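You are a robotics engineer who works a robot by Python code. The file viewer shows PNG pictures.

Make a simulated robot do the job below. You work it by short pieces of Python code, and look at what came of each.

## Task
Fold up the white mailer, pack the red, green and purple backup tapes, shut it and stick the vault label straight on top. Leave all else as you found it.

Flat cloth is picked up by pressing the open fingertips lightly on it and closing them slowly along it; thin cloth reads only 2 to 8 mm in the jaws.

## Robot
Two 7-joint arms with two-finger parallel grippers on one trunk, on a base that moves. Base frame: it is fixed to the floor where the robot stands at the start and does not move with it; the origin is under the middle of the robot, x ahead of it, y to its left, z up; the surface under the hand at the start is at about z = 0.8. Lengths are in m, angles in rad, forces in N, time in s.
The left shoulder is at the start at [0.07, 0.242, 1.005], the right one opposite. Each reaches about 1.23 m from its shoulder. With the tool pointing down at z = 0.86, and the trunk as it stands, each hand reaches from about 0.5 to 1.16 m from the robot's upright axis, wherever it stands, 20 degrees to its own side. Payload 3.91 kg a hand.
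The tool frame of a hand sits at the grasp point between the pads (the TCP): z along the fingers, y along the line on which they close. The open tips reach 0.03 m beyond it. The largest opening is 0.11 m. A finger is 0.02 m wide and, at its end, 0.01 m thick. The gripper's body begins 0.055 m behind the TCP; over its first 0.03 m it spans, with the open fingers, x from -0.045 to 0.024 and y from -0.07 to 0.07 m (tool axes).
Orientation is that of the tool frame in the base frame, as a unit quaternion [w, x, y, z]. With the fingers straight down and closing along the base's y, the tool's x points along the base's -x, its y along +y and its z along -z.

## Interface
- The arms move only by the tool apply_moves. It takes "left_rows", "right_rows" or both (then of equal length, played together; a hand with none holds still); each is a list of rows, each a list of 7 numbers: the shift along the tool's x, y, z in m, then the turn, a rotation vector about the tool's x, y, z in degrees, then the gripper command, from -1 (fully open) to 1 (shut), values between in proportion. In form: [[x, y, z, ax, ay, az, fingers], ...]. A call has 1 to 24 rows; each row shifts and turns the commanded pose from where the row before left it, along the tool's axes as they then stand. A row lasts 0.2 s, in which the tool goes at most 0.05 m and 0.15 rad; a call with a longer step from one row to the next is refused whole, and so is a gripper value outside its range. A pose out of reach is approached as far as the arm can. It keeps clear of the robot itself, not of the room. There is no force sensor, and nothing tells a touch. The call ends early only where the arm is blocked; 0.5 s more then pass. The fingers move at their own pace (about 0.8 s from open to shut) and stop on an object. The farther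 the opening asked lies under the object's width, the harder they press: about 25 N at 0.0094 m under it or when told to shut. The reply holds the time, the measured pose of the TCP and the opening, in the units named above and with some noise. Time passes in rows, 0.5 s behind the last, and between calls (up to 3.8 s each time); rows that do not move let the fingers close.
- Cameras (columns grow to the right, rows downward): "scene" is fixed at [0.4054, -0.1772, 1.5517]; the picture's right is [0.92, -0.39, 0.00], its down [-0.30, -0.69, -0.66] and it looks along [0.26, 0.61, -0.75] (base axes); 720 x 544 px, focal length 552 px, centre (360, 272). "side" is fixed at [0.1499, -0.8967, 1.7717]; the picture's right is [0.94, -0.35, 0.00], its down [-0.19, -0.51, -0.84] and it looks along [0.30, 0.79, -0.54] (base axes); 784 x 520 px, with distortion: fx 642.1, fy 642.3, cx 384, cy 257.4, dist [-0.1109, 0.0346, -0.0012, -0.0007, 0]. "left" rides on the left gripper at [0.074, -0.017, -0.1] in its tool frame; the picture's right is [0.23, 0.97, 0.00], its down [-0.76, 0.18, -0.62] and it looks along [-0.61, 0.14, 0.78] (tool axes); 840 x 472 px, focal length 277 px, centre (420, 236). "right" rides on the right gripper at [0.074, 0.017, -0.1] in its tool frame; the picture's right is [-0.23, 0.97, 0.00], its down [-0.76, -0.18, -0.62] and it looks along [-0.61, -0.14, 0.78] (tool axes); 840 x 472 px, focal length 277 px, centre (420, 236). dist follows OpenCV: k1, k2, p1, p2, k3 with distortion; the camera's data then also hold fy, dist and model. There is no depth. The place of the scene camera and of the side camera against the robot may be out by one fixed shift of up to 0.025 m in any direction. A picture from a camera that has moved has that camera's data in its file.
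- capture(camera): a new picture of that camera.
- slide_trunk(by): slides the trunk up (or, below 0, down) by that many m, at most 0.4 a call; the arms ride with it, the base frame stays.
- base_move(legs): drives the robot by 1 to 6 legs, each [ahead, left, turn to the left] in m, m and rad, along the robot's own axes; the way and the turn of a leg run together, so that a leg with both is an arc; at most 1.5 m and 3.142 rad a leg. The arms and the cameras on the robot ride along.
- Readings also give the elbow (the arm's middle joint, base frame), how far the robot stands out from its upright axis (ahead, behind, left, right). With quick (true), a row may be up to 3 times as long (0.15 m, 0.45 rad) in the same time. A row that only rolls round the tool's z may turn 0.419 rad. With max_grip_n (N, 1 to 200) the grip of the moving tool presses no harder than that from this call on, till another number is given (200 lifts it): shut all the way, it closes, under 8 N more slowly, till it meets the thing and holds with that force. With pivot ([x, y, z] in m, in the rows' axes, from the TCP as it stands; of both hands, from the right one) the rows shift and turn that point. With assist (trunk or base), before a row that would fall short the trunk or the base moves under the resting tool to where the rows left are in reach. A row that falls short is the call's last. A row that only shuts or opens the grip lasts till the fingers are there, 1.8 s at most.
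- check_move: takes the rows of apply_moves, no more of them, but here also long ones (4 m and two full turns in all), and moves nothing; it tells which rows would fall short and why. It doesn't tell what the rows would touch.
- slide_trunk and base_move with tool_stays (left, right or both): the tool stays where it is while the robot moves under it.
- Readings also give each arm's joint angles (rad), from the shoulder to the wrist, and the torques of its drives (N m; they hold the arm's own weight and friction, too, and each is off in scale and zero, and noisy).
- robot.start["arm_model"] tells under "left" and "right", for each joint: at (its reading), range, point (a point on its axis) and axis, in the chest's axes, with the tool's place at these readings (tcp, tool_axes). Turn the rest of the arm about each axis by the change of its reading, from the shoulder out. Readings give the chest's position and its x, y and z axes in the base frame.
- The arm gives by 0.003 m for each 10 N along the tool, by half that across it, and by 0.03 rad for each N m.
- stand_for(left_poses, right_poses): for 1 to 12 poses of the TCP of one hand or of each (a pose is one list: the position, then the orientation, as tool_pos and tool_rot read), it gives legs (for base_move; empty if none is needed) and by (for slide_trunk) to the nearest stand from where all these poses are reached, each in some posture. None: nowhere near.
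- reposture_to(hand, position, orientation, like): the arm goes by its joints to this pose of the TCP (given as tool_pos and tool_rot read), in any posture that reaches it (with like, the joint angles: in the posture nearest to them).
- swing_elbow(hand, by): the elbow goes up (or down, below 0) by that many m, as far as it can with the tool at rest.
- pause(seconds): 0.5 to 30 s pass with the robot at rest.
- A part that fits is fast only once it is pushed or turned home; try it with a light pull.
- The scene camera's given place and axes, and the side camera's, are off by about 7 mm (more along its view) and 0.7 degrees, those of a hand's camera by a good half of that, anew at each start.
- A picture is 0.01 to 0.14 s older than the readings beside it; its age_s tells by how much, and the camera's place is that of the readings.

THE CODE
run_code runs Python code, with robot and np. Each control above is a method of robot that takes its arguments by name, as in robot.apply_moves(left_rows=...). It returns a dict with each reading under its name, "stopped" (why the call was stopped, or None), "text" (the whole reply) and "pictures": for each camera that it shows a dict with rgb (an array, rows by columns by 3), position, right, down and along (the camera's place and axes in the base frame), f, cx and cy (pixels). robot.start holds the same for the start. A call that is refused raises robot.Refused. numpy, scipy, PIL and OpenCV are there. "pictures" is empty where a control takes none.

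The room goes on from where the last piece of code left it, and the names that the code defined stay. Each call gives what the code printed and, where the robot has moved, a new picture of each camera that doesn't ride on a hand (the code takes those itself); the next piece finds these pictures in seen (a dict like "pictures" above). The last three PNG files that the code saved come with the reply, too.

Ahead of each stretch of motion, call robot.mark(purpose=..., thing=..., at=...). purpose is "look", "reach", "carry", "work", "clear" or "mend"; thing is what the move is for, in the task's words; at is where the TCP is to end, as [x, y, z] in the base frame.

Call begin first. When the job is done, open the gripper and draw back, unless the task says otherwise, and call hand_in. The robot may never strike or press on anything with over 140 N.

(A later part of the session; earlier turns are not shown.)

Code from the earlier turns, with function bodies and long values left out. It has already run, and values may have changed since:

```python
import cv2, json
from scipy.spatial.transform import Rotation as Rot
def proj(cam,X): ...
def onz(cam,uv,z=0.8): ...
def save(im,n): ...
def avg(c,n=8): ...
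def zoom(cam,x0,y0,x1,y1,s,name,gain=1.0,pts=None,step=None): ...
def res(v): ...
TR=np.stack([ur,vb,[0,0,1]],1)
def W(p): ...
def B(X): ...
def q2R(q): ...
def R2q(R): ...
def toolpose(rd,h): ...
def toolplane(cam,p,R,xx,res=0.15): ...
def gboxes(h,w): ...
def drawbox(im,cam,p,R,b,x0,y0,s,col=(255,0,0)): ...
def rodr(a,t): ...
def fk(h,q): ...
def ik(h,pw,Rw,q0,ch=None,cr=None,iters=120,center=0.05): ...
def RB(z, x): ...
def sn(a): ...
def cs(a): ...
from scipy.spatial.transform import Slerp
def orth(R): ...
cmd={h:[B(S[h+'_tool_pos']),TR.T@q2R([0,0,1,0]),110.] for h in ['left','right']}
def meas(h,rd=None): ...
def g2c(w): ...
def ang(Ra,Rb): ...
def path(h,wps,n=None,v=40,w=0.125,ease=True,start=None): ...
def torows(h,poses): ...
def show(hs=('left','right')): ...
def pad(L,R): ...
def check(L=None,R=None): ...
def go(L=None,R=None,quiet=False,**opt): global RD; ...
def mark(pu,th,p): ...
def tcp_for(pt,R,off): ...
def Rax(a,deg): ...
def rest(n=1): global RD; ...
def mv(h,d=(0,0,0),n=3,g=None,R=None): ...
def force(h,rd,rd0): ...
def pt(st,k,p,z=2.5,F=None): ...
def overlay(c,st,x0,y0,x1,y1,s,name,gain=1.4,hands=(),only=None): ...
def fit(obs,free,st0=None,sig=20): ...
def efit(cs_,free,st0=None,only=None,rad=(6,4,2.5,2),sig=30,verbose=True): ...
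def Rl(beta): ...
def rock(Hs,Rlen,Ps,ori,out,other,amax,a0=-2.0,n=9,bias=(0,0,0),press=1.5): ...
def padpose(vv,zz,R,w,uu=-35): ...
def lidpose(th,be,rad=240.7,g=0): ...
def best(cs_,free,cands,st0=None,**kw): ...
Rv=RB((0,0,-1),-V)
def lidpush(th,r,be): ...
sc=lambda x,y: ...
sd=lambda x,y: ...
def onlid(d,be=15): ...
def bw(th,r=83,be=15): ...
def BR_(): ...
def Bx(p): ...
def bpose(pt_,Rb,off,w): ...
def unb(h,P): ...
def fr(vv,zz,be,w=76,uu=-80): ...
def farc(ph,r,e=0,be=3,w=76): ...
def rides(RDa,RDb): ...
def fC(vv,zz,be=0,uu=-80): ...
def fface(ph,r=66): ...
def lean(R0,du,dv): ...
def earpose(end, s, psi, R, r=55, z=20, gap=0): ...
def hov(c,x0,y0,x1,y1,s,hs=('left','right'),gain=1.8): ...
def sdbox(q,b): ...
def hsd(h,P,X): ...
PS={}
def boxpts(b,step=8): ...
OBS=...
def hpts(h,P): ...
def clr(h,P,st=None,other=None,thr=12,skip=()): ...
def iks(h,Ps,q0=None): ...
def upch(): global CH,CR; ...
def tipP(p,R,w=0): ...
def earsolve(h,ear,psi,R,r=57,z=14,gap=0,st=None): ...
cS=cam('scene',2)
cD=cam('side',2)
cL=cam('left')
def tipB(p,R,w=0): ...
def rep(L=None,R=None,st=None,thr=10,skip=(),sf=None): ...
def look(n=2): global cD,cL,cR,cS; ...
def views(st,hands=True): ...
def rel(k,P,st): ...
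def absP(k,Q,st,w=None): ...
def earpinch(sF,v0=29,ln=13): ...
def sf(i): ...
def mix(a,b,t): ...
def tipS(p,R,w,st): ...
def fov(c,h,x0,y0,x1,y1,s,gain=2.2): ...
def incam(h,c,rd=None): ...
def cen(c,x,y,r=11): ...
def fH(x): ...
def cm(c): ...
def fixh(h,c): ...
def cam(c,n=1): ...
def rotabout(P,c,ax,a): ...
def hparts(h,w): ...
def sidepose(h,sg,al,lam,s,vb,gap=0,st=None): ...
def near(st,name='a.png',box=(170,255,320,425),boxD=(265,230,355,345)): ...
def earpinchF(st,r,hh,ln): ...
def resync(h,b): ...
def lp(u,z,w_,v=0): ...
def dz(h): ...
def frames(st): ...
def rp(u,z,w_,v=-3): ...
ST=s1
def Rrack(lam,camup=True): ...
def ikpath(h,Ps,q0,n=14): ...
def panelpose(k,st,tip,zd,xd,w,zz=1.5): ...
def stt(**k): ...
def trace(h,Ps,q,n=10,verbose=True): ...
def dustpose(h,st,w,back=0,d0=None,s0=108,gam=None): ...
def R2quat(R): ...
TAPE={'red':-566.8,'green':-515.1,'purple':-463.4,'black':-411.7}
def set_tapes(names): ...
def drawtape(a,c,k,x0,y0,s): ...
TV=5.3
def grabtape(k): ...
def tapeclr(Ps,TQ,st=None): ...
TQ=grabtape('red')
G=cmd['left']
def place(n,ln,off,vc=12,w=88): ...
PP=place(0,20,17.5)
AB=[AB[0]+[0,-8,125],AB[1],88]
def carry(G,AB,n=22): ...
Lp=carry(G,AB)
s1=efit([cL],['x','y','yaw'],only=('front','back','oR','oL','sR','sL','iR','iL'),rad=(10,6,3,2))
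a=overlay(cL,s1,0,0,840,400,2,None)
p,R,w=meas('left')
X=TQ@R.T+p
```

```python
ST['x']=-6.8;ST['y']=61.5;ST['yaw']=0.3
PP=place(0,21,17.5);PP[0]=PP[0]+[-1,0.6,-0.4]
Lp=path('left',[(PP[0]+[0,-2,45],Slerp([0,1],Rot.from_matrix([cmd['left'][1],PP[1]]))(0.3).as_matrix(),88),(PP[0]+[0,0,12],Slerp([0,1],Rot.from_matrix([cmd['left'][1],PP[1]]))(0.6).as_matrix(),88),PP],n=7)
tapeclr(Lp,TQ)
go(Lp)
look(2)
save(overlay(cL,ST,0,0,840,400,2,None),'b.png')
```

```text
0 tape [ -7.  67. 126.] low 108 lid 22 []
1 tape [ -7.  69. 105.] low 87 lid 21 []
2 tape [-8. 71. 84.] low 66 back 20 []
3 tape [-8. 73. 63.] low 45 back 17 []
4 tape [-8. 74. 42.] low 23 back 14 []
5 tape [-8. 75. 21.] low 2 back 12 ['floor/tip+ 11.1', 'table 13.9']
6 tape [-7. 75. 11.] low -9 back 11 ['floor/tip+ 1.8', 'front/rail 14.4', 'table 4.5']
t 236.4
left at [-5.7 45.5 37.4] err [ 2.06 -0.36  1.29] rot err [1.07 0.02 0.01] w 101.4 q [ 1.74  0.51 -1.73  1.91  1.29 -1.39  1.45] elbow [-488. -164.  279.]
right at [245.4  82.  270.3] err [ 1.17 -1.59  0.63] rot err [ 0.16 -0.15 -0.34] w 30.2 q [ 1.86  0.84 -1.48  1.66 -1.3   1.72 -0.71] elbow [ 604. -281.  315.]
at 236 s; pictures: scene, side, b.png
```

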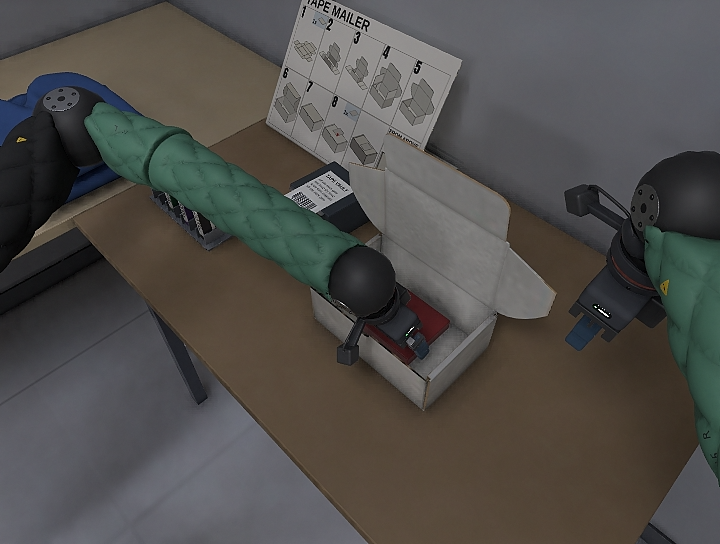

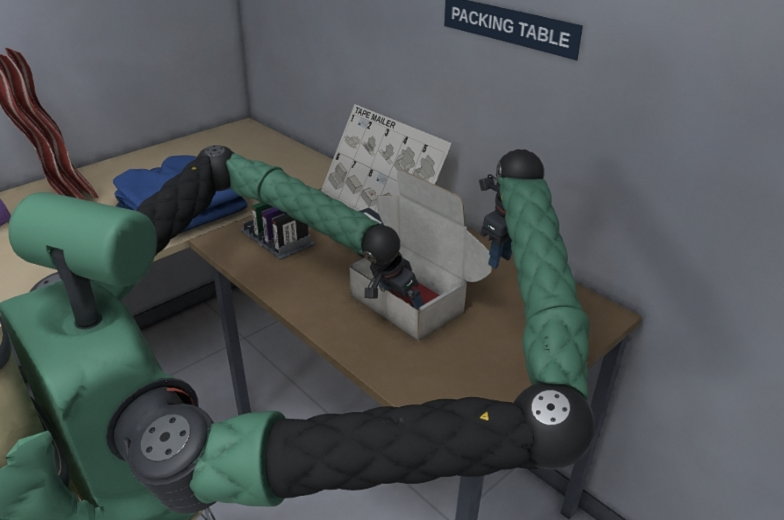

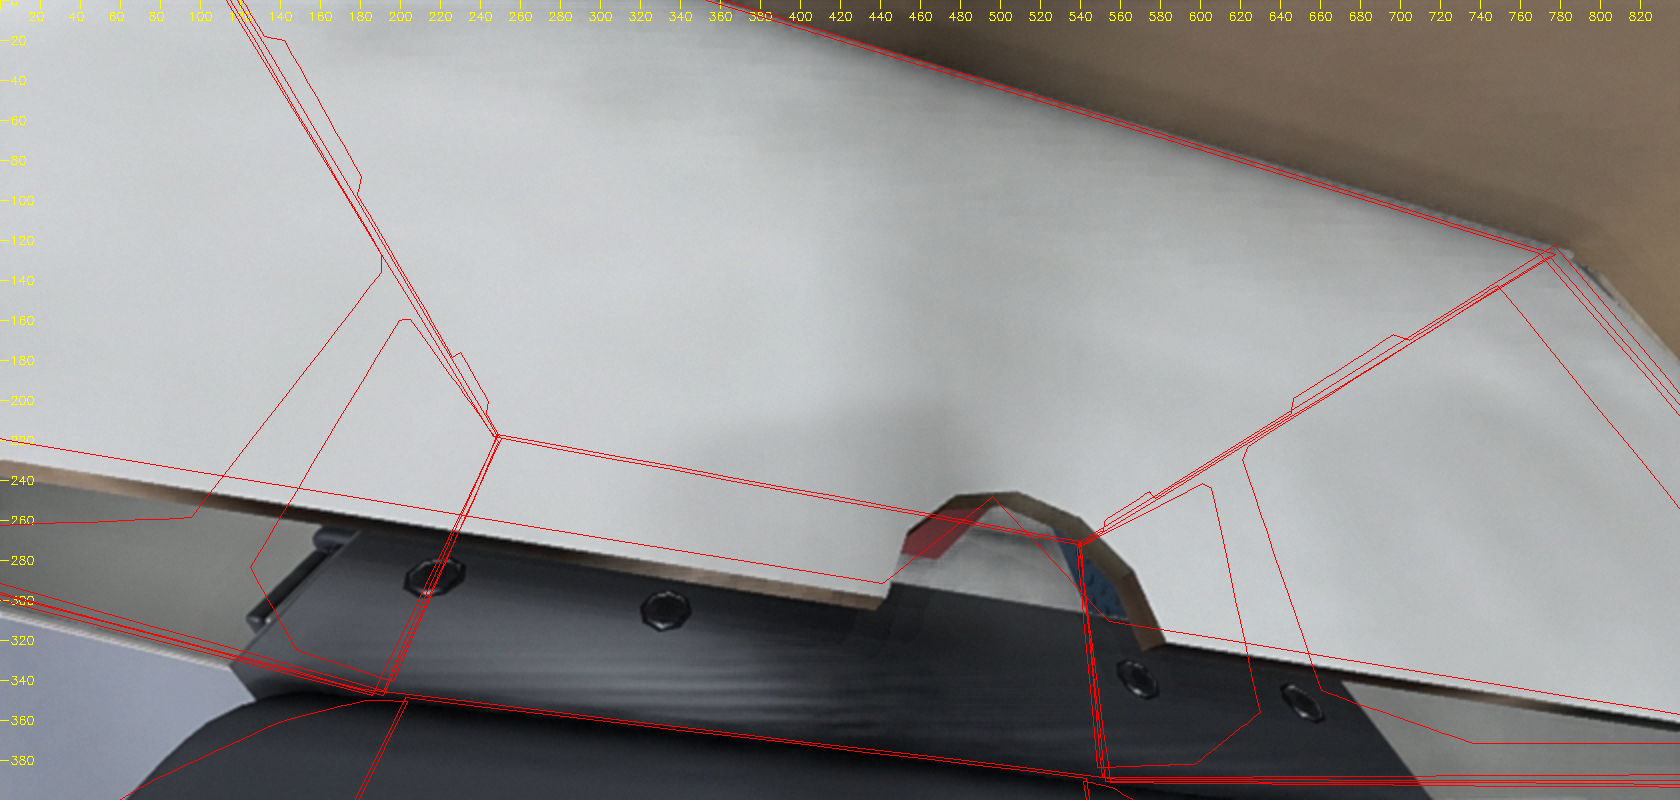

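```python
def back_to_rack(k,n=22,rise=110):
    P0_=cmd['left'];H=tipP((TAPE[k]+3.5,5.1,127),Rrack(60),110)
    S_=Slerp([0,1],Rot.from_matrix([P0_[1],H[1]]))
    o=[P0_[0],P0_[1],110]
    p1=P0_[0]+[0,-6,rise];pm=0.5*(p1+H[0]);pm[2]=215;pm[1]-=10
    p3=H[0]+[40,0,48]
    return [o]+path('left',[(p1,S_(0.02).as_matrix(),110),(pm,S_(0.5).as_matrix(),110),(p3,S_(0.93).as_matrix(),110),H],n=n,start=o),H
Lp,H=back_to_rack('green',n=21,rise=118)
rep(Lp,thr=15)
mark('reach','green backup tape',H[0]);go(Lp)
look(2);cLH=fixh('left',avg('left',3))
def tapeview(c):
    a=zoom(c,200,0,660,330,3,None,1.3)
    for k in TAPE: drawtape(a,c,k,200,0,3)
    p,R,w=meas('left')
    for b in gboxes('left',w)[:4]: drawbox(a,c,W(p),TR@R,b,200,0,3,(0,255,255))
    save(a,'b.png')
tapeview(cLH)
```

```text
0 L [-8. 57.  8.] w110 ['floor/tip- 1.8', 'front/rail 14.4', 'table 4.5']
1 L [-8. 56. 34.] w110 []
2 L [-8. 54. 80.] w110 []
3 L [ -7.  51. 115.] w110 []
4 L [ -9.  48. 132.] w110 []
5 L [-22.  43. 144.] w110 []
6 L [-47.  38. 155.] w110 []
7 L [-80.  32. 165.] w110 []
8 L [-119.   26.  173.] w110 []
9 L [-161.   21.  179.] w110 []
10 L [-203.   17.  184.] w110 []
11 L [-240.   13.  187.] w110 []
12 L [-272.   10.  188.] w110 []
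13 L [-302.    8.  189.] w110 []
14 L [-333.    7.  188.] w110 []
15 L [-364.    5.  187.] w110 []
16 L [-394.    4.  185.] w110 []
17 L [-424.    4.  182.] w110 []
18 L [-451.    4.  177.] w110 []
19 L [-478.    4.  171.] w110 []
20 L [-501.    5.  143.] w110 []
21 L [-512.    5.  127.] w110 ['tapes/tip- 8.5']
t 241.5
left at [-537.7    4.6  142.5] err [-0.09 -0.5   0.5 ] rot err [-0.11  0.21 -0.03] w 109.8 q [ 1.54  1.36 -1.45  1.59  2.58 -1.41  1.76] elbow [-779. -497.  199.]
right at [242.9  81.5 271.4] err [-1.26 -2.04  1.73] rot err [ 0.14 -0.31 -0.34] w 30.2 q [ 1.86  0.84 -1.48  1.66 -1.3   1.72 -0.72] elbow [ 607. -278.  314.]
at 241 s; pictures: scene, side, b.png
```

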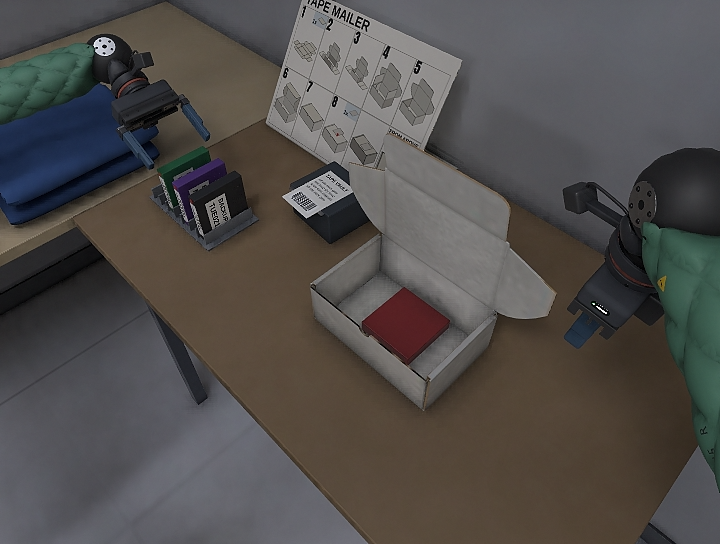

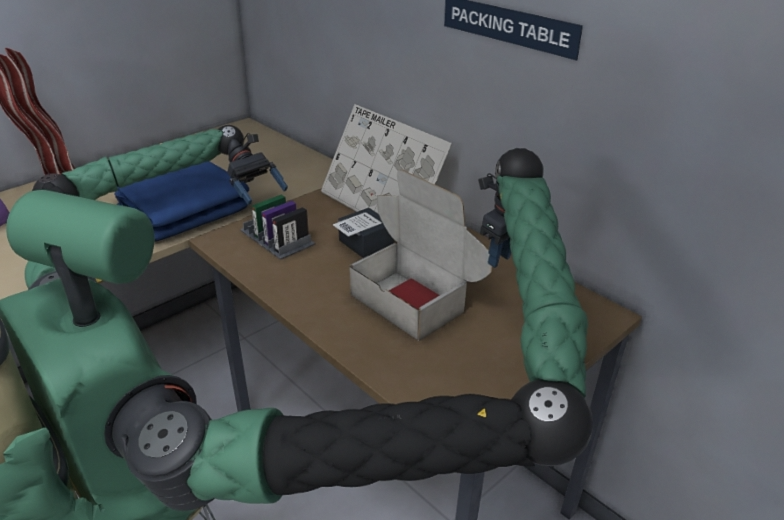

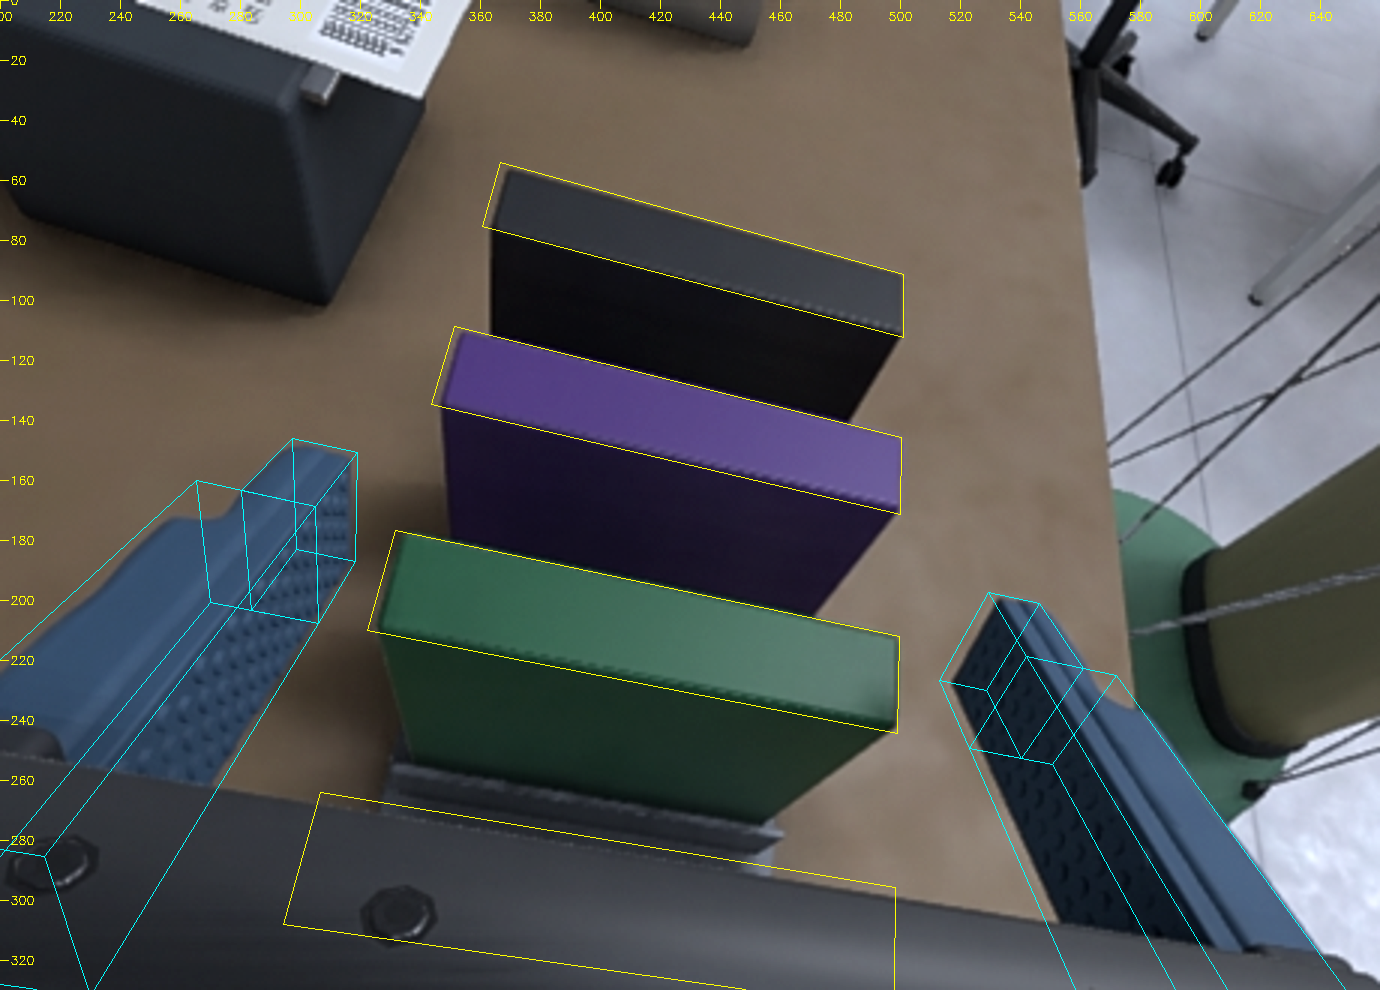

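```python
print([ (B(onz(cS,uv,0.8245))-[ST['x'],ST['y'],0]).round(0).tolist() for uv in [(404.5,287),(451,320),(408,358),(361.5,322)]])
G=tipP((TAPE['green']+4.6,5.1,74),Rrack(60),110)
print(clr('left',G,thr=25))
mark('reach','green backup tape',G[0])
go(path('left',[G],n=4)+[[G[0],G[1],88]],quiet=True);show(('left',))
cL=cam('left');cLg=cL
TQ=grabtape('green');set_tapes(['purple','black'])
PP=place(1,27,16.5);PP[0]=PP[0]+[-1,0.6,0.2]
AB=[PP[0]+[0,-8,108],PP[1],88]
Lp=carry(cmd['left'],AB,n=21);Lp2=path('left',[(PP[0]+[0,-1,25],PP[1],88),PP],n=5,start=AB)
tapeclr(Lp+Lp2,TQ)
save(zoom(cL,150,0,700,330,2,None,1.3),'b.png')
```

```text
[[-51.0, 66.0, 24.0], [50.0, 68.0, 25.0], [49.0, -36.0, 24.0], [-50.0, -39.0, 24.0]]
['tapes/tip- 3.8']
left at [-536.2    5.4   89.1] err [0.31 0.31 0.1 ] rot err [-0.01 -0.03  0.06] w 101.8 q [ 1.46  1.36 -1.46  1.59  2.58 -1.37  1.69] elbow [-779. -496.  187.]
0 tape [-515.    5.   80.] low 28 rack 3 []
1 tape [-515.    5.  120.] low 67 tapes 31 []
2 tape [-514.    4.  167.] low 113 tapes 29 []
3 tape [-509.    3.  197.] low 142 tapes 43 []
4 tape [-499.    4.  202.] low 143 tapes 42 []
5 tape [-477.    6.  206.] low 145 tapes 36 []
6 tape [-448.    7.  209.] low 146 tapes 35 []
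7 tape [-412.    9.  212.] low 148 tapes 39 []
8 tape [-374.   11.  214.] low 150 tapes 39 []
9 tape [-335.   13.  215.] low 153 tapes 52 []
10 tape [-297.   15.  217.] low 156 tapes 75 []
11 tape [-264.   18.  217.] low 159 dL 70 []
12 tape [-235.   21.  217.] low 162 dL 50 []
13 tape [-207.   25.  213.] low 162 dL 41 []
14 tape [-178.   31.  207.] low 162 dL 38 []
15 tape [-150.   37.  200.] low 160 dL 34 []
16 tape [-120.   44.  191.] low 157 lid 31 []
17 tape [-90.  50. 181.] low 153 lid 28 []
18 tape [-58.  56. 170.] low 149 lid 27 []
19 tape [-24.  63. 152.] low 136 lid 24 []
20 tape [ -8.  65. 142.] low 129 lid 23 []
21 tape [ -8.  67. 127.] low 114 lid 22 []
22 tape [ -8.  70. 101.] low 87 lid 21 []
23 tape [-8. 72. 74.] low 60 back 19 []
24 tape [-8. 73. 46.] low 33 back 16 []
25 tape [-8. 73. 34.] low 21 back 15 ['front/rail 14.3']
at 243 s; pictures: scene, side, b.png
```

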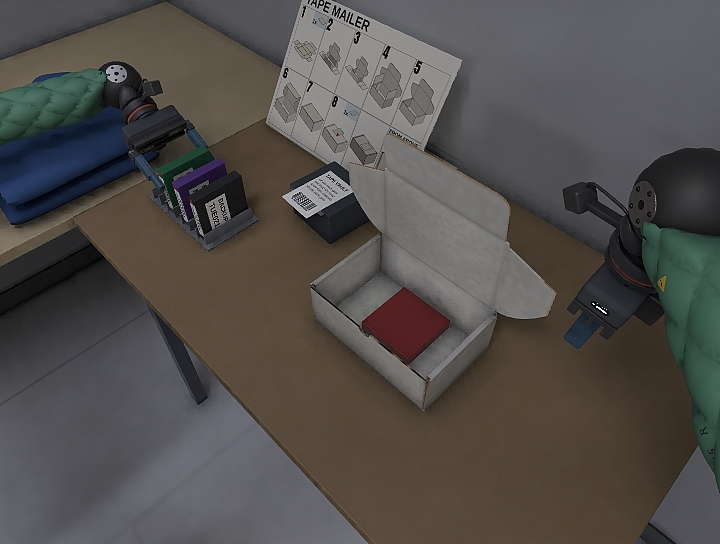

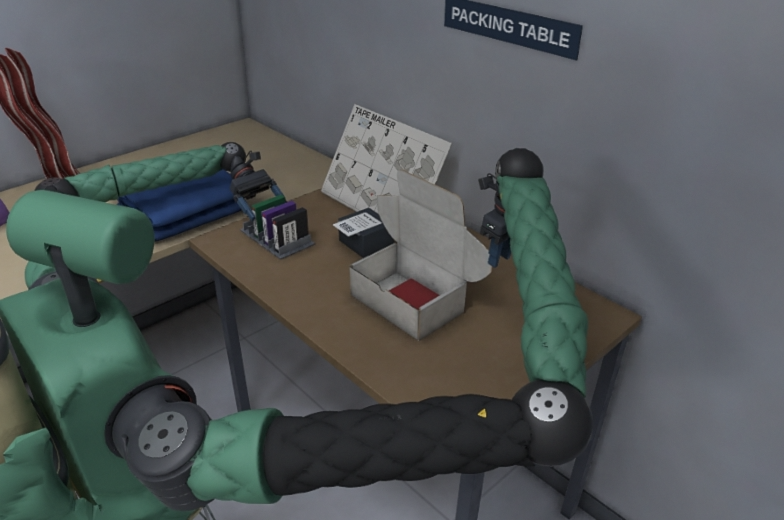

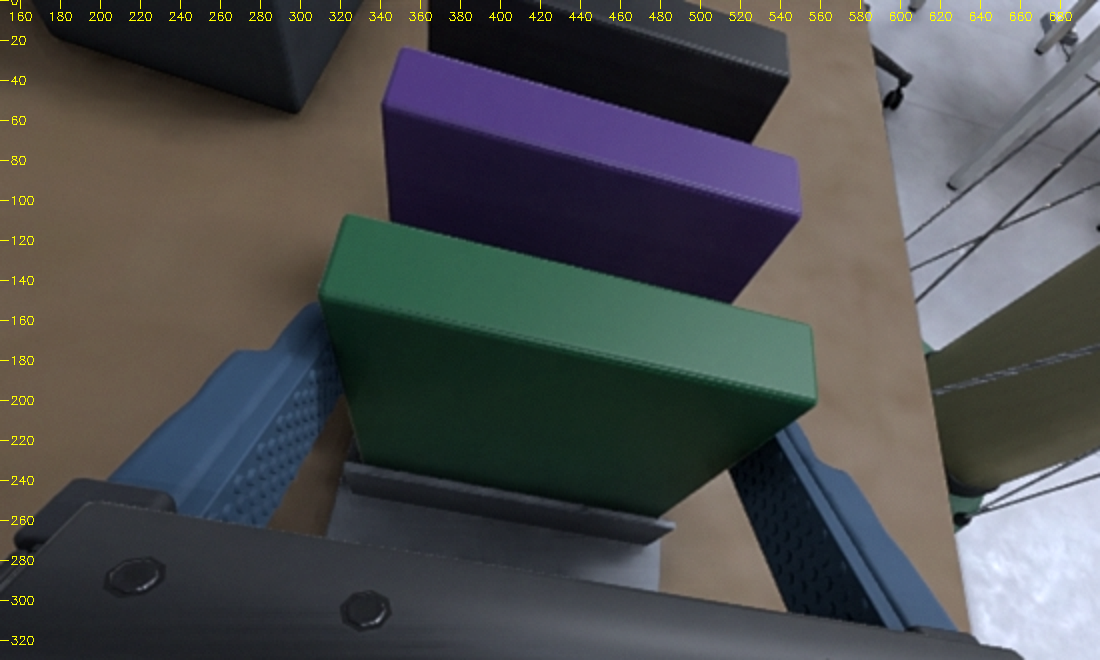

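```python
def carry2(G,PP,n=24,top=140):
    S_=Slerp([0,1],Rot.from_matrix([G[1],PP[1]]))
    p1=G[0]+[0,0,55];p2=G[0]+[8,-2,138]
    ab=PP[0]+[-4,-8,0];ab[2]=top+22
    pm=0.5*(p2+ab);pm[2]=245;pm[1]-=15
    p3=ab+[-55,-8,32]
    Lp=path('left',[(p1,G[1],88),(p2,S_(0.07).as_matrix(),88),(pm,S_(0.50).as_matrix(),88),(p3,S_(0.85).as_matrix(),88),(ab,S_(0.94).as_matrix(),88),(PP[0]+[0,-1,22],PP[1],88)],n=n-2,start=G,v=44,w=0.135,ease=False)
    Lp[0]=[G[0]+0.6*(Lp[0][0]-G[0]),G[1],88]
    return Lp+[[PP[0]+[0,0,5],PP[1],88],PP]
def steps(h,Ps):
    rr=np.array(torows(h,Ps));return (np.linalg.norm(rr[:,:3],axis=1)*1000).round(0),np.radians(np.linalg.norm(rr[:,3:6],axis=1)).round(3)
PP=place(1,29,15.5,vc=13.5);PP[0]=PP[0]+[-1,0.6,0.2]
Lp=carry2(cmd['left'],PP,top=125)
print(*steps('left',Lp),sep='\n');tapeclr(Lp,TQ)
```

```text
[22. 53. 44. 20. 15. 25. 33. 38. 41. 41. 39. 34. 32. 32. 33. 34. 34. 34. 39. 36. 30. 41. 17.  5.]
[0.    0.031 0.064 0.073 0.112 0.112 0.112 0.112 0.112 0.112 0.112 0.112 0.112 0.112 0.112 0.112 0.112 0.112 0.108 0.106 0.07  0.066 0.    0.   ]
0 tape [-515.    5.   80.] low 28 rack 3 []
1 tape [-515.    5.  133.] low 80 tapes 30 []
2 tape [-513.    4.  177.] low 121 tapes 32 []
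3 tape [-509.    4.  196.] low 138 tapes 43 []
4 tape [-497.    5.  199.] low 139 tapes 40 []
5 tape [-474.    6.  202.] low 140 tapes 31 []
6 tape [-444.    8.  204.] low 141 tapes 30 []
7 tape [-408.   10.  206.] low 142 tapes 33 []
8 tape [-369.   12.  208.] low 144 tapes 33 []
9 tape [-330.   14.  209.] low 146 tapes 49 []
10 tape [-293.   16.  210.] low 149 tapes 72 []
11 tape [-261.   19.  210.] low 152 dL 67 []
12 tape [-231.   22.  208.] low 152 dL 47 []
13 tape [-200.   27.  202.] low 150 dL 39 []
14 tape [-170.   33.  192.] low 145 dL 35 []
15 tape [-140.   40.  181.] low 139 lid 31 []
16 tape [-109.   47.  169.] low 132 lid 27 []
17 tape [-78.  53. 156.] low 125 lid 24 []
18 tape [-43.  59. 143.] low 118 lid 22 []
19 tape [-13.  66. 126.] low 106 lid 20 []
20 tape [-9. 70. 97.] low 82 lid 19 []
21 tape [-8. 75. 57.] low 45 back 15 []
22 tape [-8. 76. 40.] low 28 back 13 []
23 tape [-8. 76. 35.] low 23 back 12 ['front/rail 13.4']
at 243 s; pictures: none, as the robot has not moved
```

```python
Lp[0]=[cmd['left'][0]+[0,0,27],cmd['left'][1],88]
mark('carry','green backup tape',PP[0]);go(Lp)
look(2)
save(np.hstack([zoom(cS,290,220,520,430,3.5,None,1.4),zoom(cD,330,210,490,356,5.03,None,1.3)[:735]][:1]),'a.png')
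save(overlay(cL,ST,0,0,840,400,1.6,None),'b.png')
```

```text
t 248.2
left at [-3.6 45.9 59.1] err [4.14 0.31 2.66] rot err [ 0.61 -0.12  0.08] w 101.8 q [ 1.76  0.51 -1.73  1.96  1.17 -1.4   1.52] elbow [-492. -165.  286.]
right at [243.6  81.2 271.3] err [-0.55 -2.42  1.63] rot err [ 0.24 -0.25 -0.18] w 30.2 q [ 1.87  0.84 -1.47  1.66 -1.3   1.72 -0.71] elbow [ 606. -279.  313.]
at 248 s; pictures: scene, side, a.png, b.png
```

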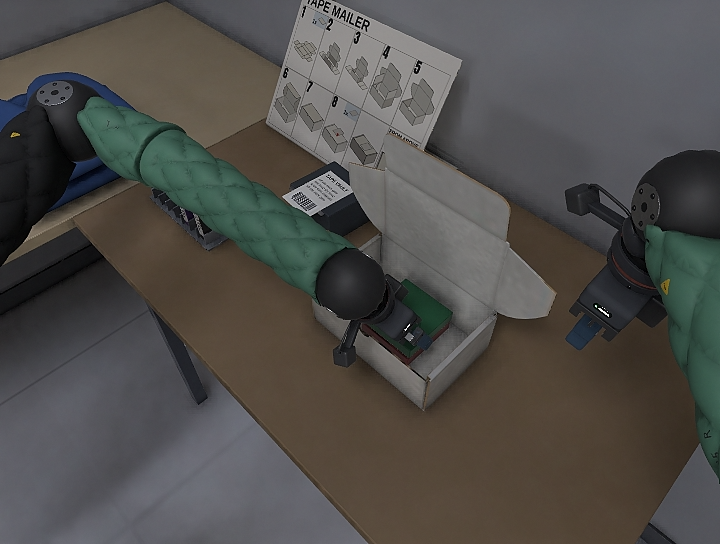

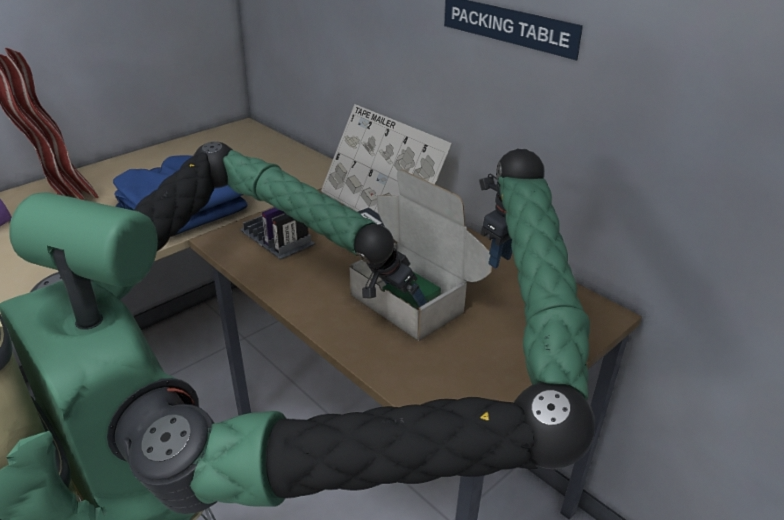

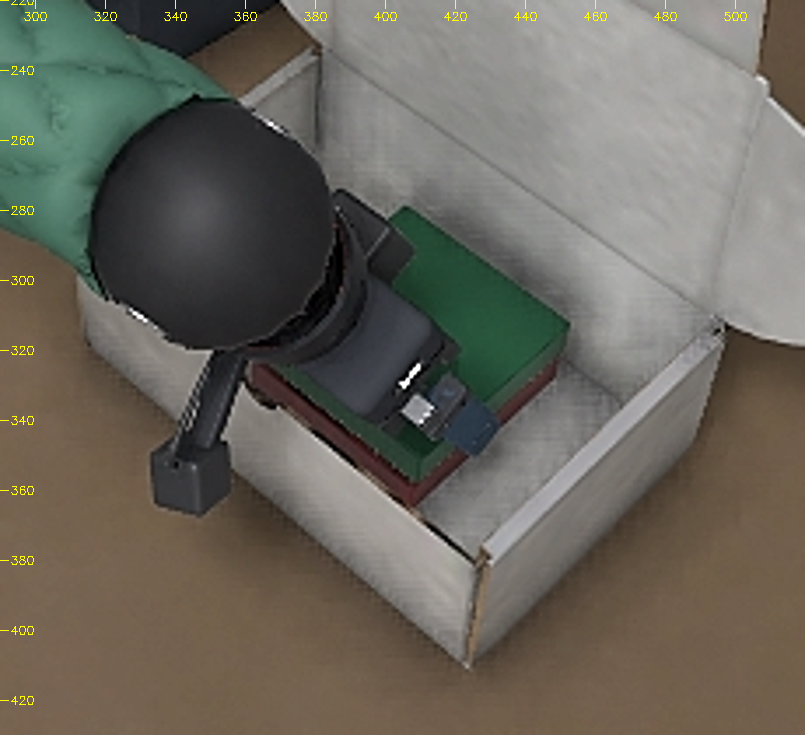

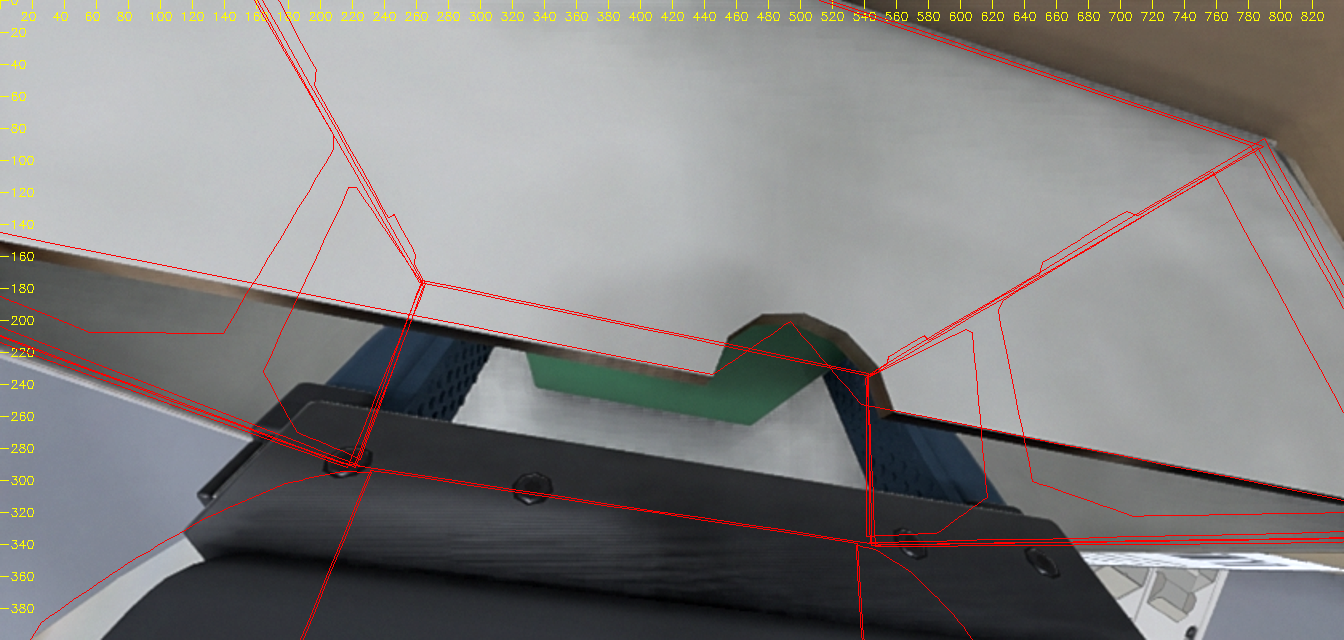

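```python
G=tipP((TAPE['purple']+4.6,5.1,74),Rrack(60),110)
Lp,H=back_to_rack('purple',n=20,rise=100)
Lp=Lp[:-1]+[[H[0]+[0,0,-3],H[1],110],[G[0]+[0,0,24],G[1],110],[G[0]+[0,0,6],G[1],110],G]
print(len(Lp),*steps('left',Lp),sep='\n');rep(Lp,thr=12)
mark('reach','purple backup tape',G[0]);go(Lp,quiet=True)
go([[G[0],G[1],88]],quiet=True);show(('left',))
look(2)
save(zoom(cL,150,0,700,330,2,None,1.3),'b.png')
TQ=grabtape('purple');set_tapes(['black'])
PP=place(2,29.5,15.5,vc=13.5);PP[0]=PP[0]+[-2,0.6,0.8]
Lp=carry2(cmd['left'],PP,n=23,top=125);Lp[0]=[cmd['left'][0]+[0,0,28],cmd['left'][1],88]
print(*steps('left',Lp),sep='\n');tapeclr(Lp,TQ)
```

```text
24
[ 0. 27. 47. 27. 16. 24. 32. 38. 40. 40. 37. 32. 29. 29. 29. 28. 28. 28. 28. 40. 23. 26. 18.  6.]
[0.    0.009 0.017 0.025 0.126 0.126 0.126 0.126 0.126 0.126 0.126 0.126 0.126 0.126 0.126 0.126 0.126 0.126 0.123 0.094 0.042 0.    0.    0.   ]
0 L [-8. 60. 30.] w110 []
1 L [-8. 59. 57.] w110 []
2 L [ -8.  56. 104.] w110 []
3 L [ -7.  53. 131.] w110 []
4 L [-15.  48. 143.] w110 []
5 L [-34.  42. 154.] w110 []
6 L [-63.  37. 164.] w110 []
7 L [-98.  31. 172.] w110 []
8 L [-136.   25.  178.] w110 []
9 L [-174.   20.  183.] w110 []
10 L [-209.   16.  186.] w110 []
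11 L [-239.   13.  188.] w110 []
12 L [-266.   10.  188.] w110 []
13 L [-293.    8.  188.] w110 []
14 L [-320.    7.  187.] w110 []
15 L [-346.    5.  185.] w110 []
16 L [-372.    4.  182.] w110 []
17 L [-398.    4.  178.] w110 []
18 L [-424.    4.  172.] w110 []
19 L [-449.    5.  144.] w110 []
20 L [-460.    5.  124.] w110 ['tapes/tip- 6.1']
21 L [-459.    5.   98.] w110 ['tapes/tip- 3.8']
22 L [-459.    5.   80.] w110 ['tapes/tip- 3.8']
23 L [-459.    5.   74.] w110 ['tapes/tip- 3.8']
left at [-484.8    5.3   90.1] err [-0.01  0.23  1.1 ] rot err [-0.02  0.08 -0.05] w 101.8 q [ 1.45  1.34 -1.44  1.67  2.56 -1.29  1.75] elbow [-777. -487.  186.]
[28. 49. 45. 19. 15. 24. 31. 35. 37. 37. 34. 29. 28. 28. 29. 31. 32. 33. 41. 30. 39. 17.  5.]
[0.    0.034 0.065 0.078 0.114 0.114 0.114 0.114 0.114 0.114 0.114 0.114 0.114 0.114 0.114 0.114 0.114 0.114 0.109 0.106 0.098 0.    0.   ]
0 tape [-463.    5.   85.] low 33 rack 8 []
1 tape [-463.    5.  134.] low 81 tapes 30 []
2 tape [-461.    4.  178.] low 122 tapes 33 []
3 tape [-457.    4.  195.] low 137 tapes 42 []
4 tape [-444.    6.  198.] low 138 tapes 39 []
5 tape [-423.    7.  201.] low 139 tapes 31 []
6 tape [-394.    9.  204.] low 140 tapes 29 []
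7 tape [-361.   11.  206.] low 141 tapes 33 []
8 tape [-326.   13.  207.] low 143 tapes 50 []
9 tape [-291.   15.  208.] low 146 tapes 73 []
10 tape [-258.   17.  209.] low 148 dL 68 []
11 tape [-230.   20.  209.] low 151 dL 50 []
12 tape [-204.   24.  206.] low 151 dL 41 []
13 tape [-178.   30.  199.] low 148 dL 37 []
14 tape [-152.   36.  189.] low 143 dL 33 []
15 tape [-125.   43.  177.] low 136 lid 29 []
16 tape [-98.  50. 164.] low 129 lid 25 []
17 tape [-69.  56. 152.] low 123 lid 22 []
18 tape [-31.  62. 138.] low 114 lid 20 []
19 tape [-12.  69. 116.] low 99 lid 18 []
20 tape [-9. 76. 79.] low 67 back 15 []
21 tape [-9. 77. 62.] low 50 back 13 []
22 tape [-9. 77. 57.] low 45 back 13 []
at 254 s; pictures: scene, side, b.png
```

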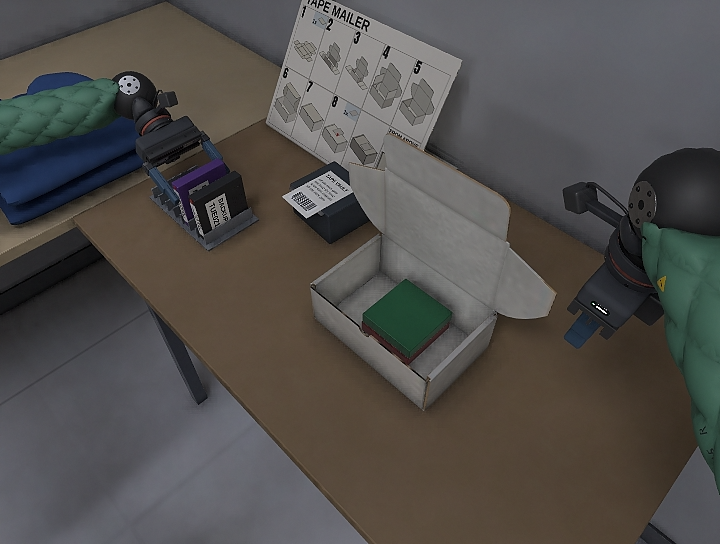

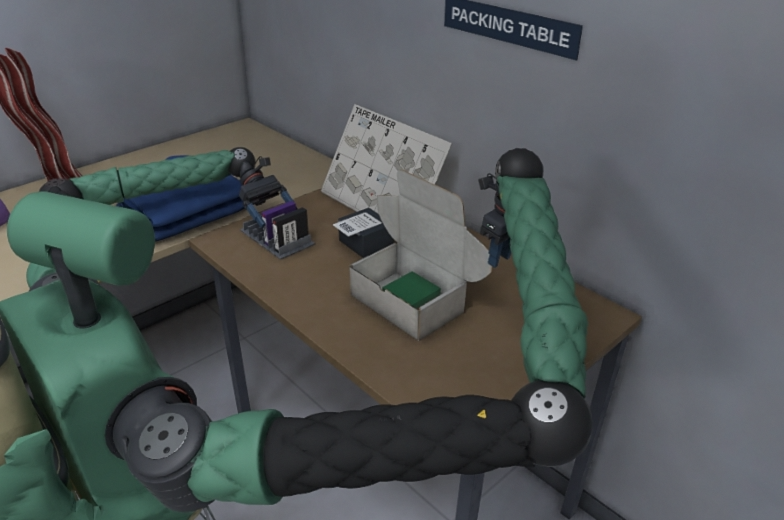

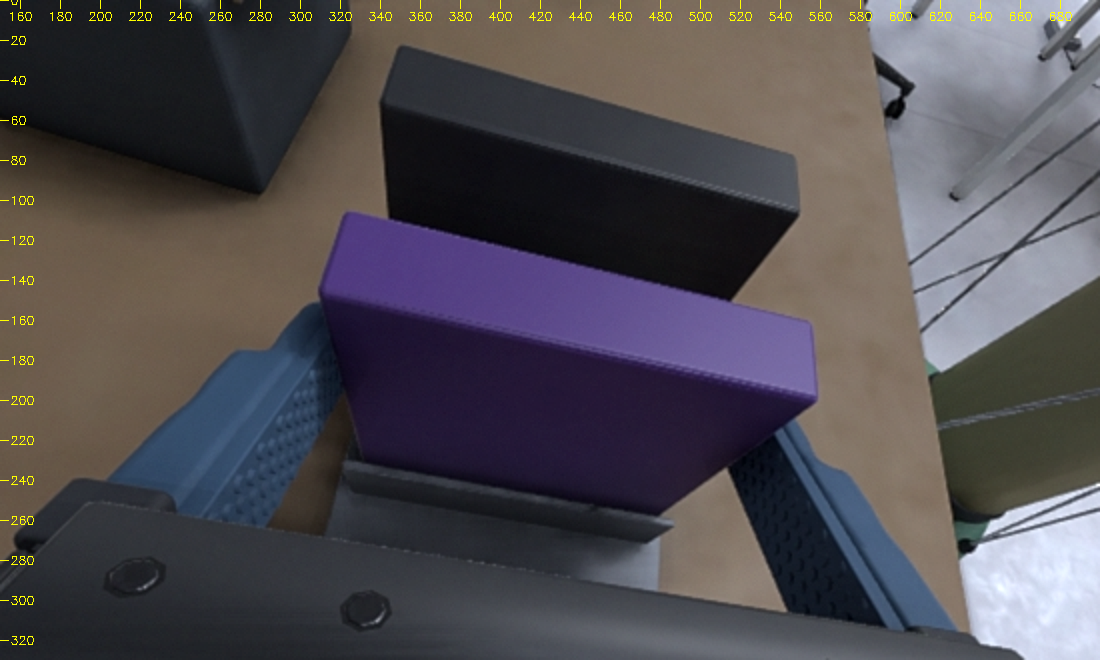

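```python
mark('carry','purple backup tape',PP[0]);go(Lp)
look(3);cLp=fixh('left',avg('left',3));cRp=fixh('right',avg('right',3))
save(zoom(cS,290,130,570,430,3.5,None,1.4),'a.png')
save(np.vstack([overlay(cLp,ST,0,0,840,400,1.5,None),overlay(cRp,ST,0,0,840,400,1.5,None)]),'b.png')
```

```text
t 259.4
left at [-7.  45.5 80.8] err [1.67 0.17 2.39] rot err [0.47 0.03 0.12] w 101.8 q [ 1.76  0.52 -1.69  1.96  1.18 -1.43  1.49] elbow [-495. -170.  290.]
right at [244.9  80.1 270.6] err [ 0.66 -3.44  0.93] rot err [ 0.08 -0.22 -0.17] w 30.2 q [ 1.86  0.84 -1.48  1.66 -1.3   1.72 -0.71] elbow [ 606. -281.  315.]
at 259 s; pictures: scene, side, a.png, b.png
```

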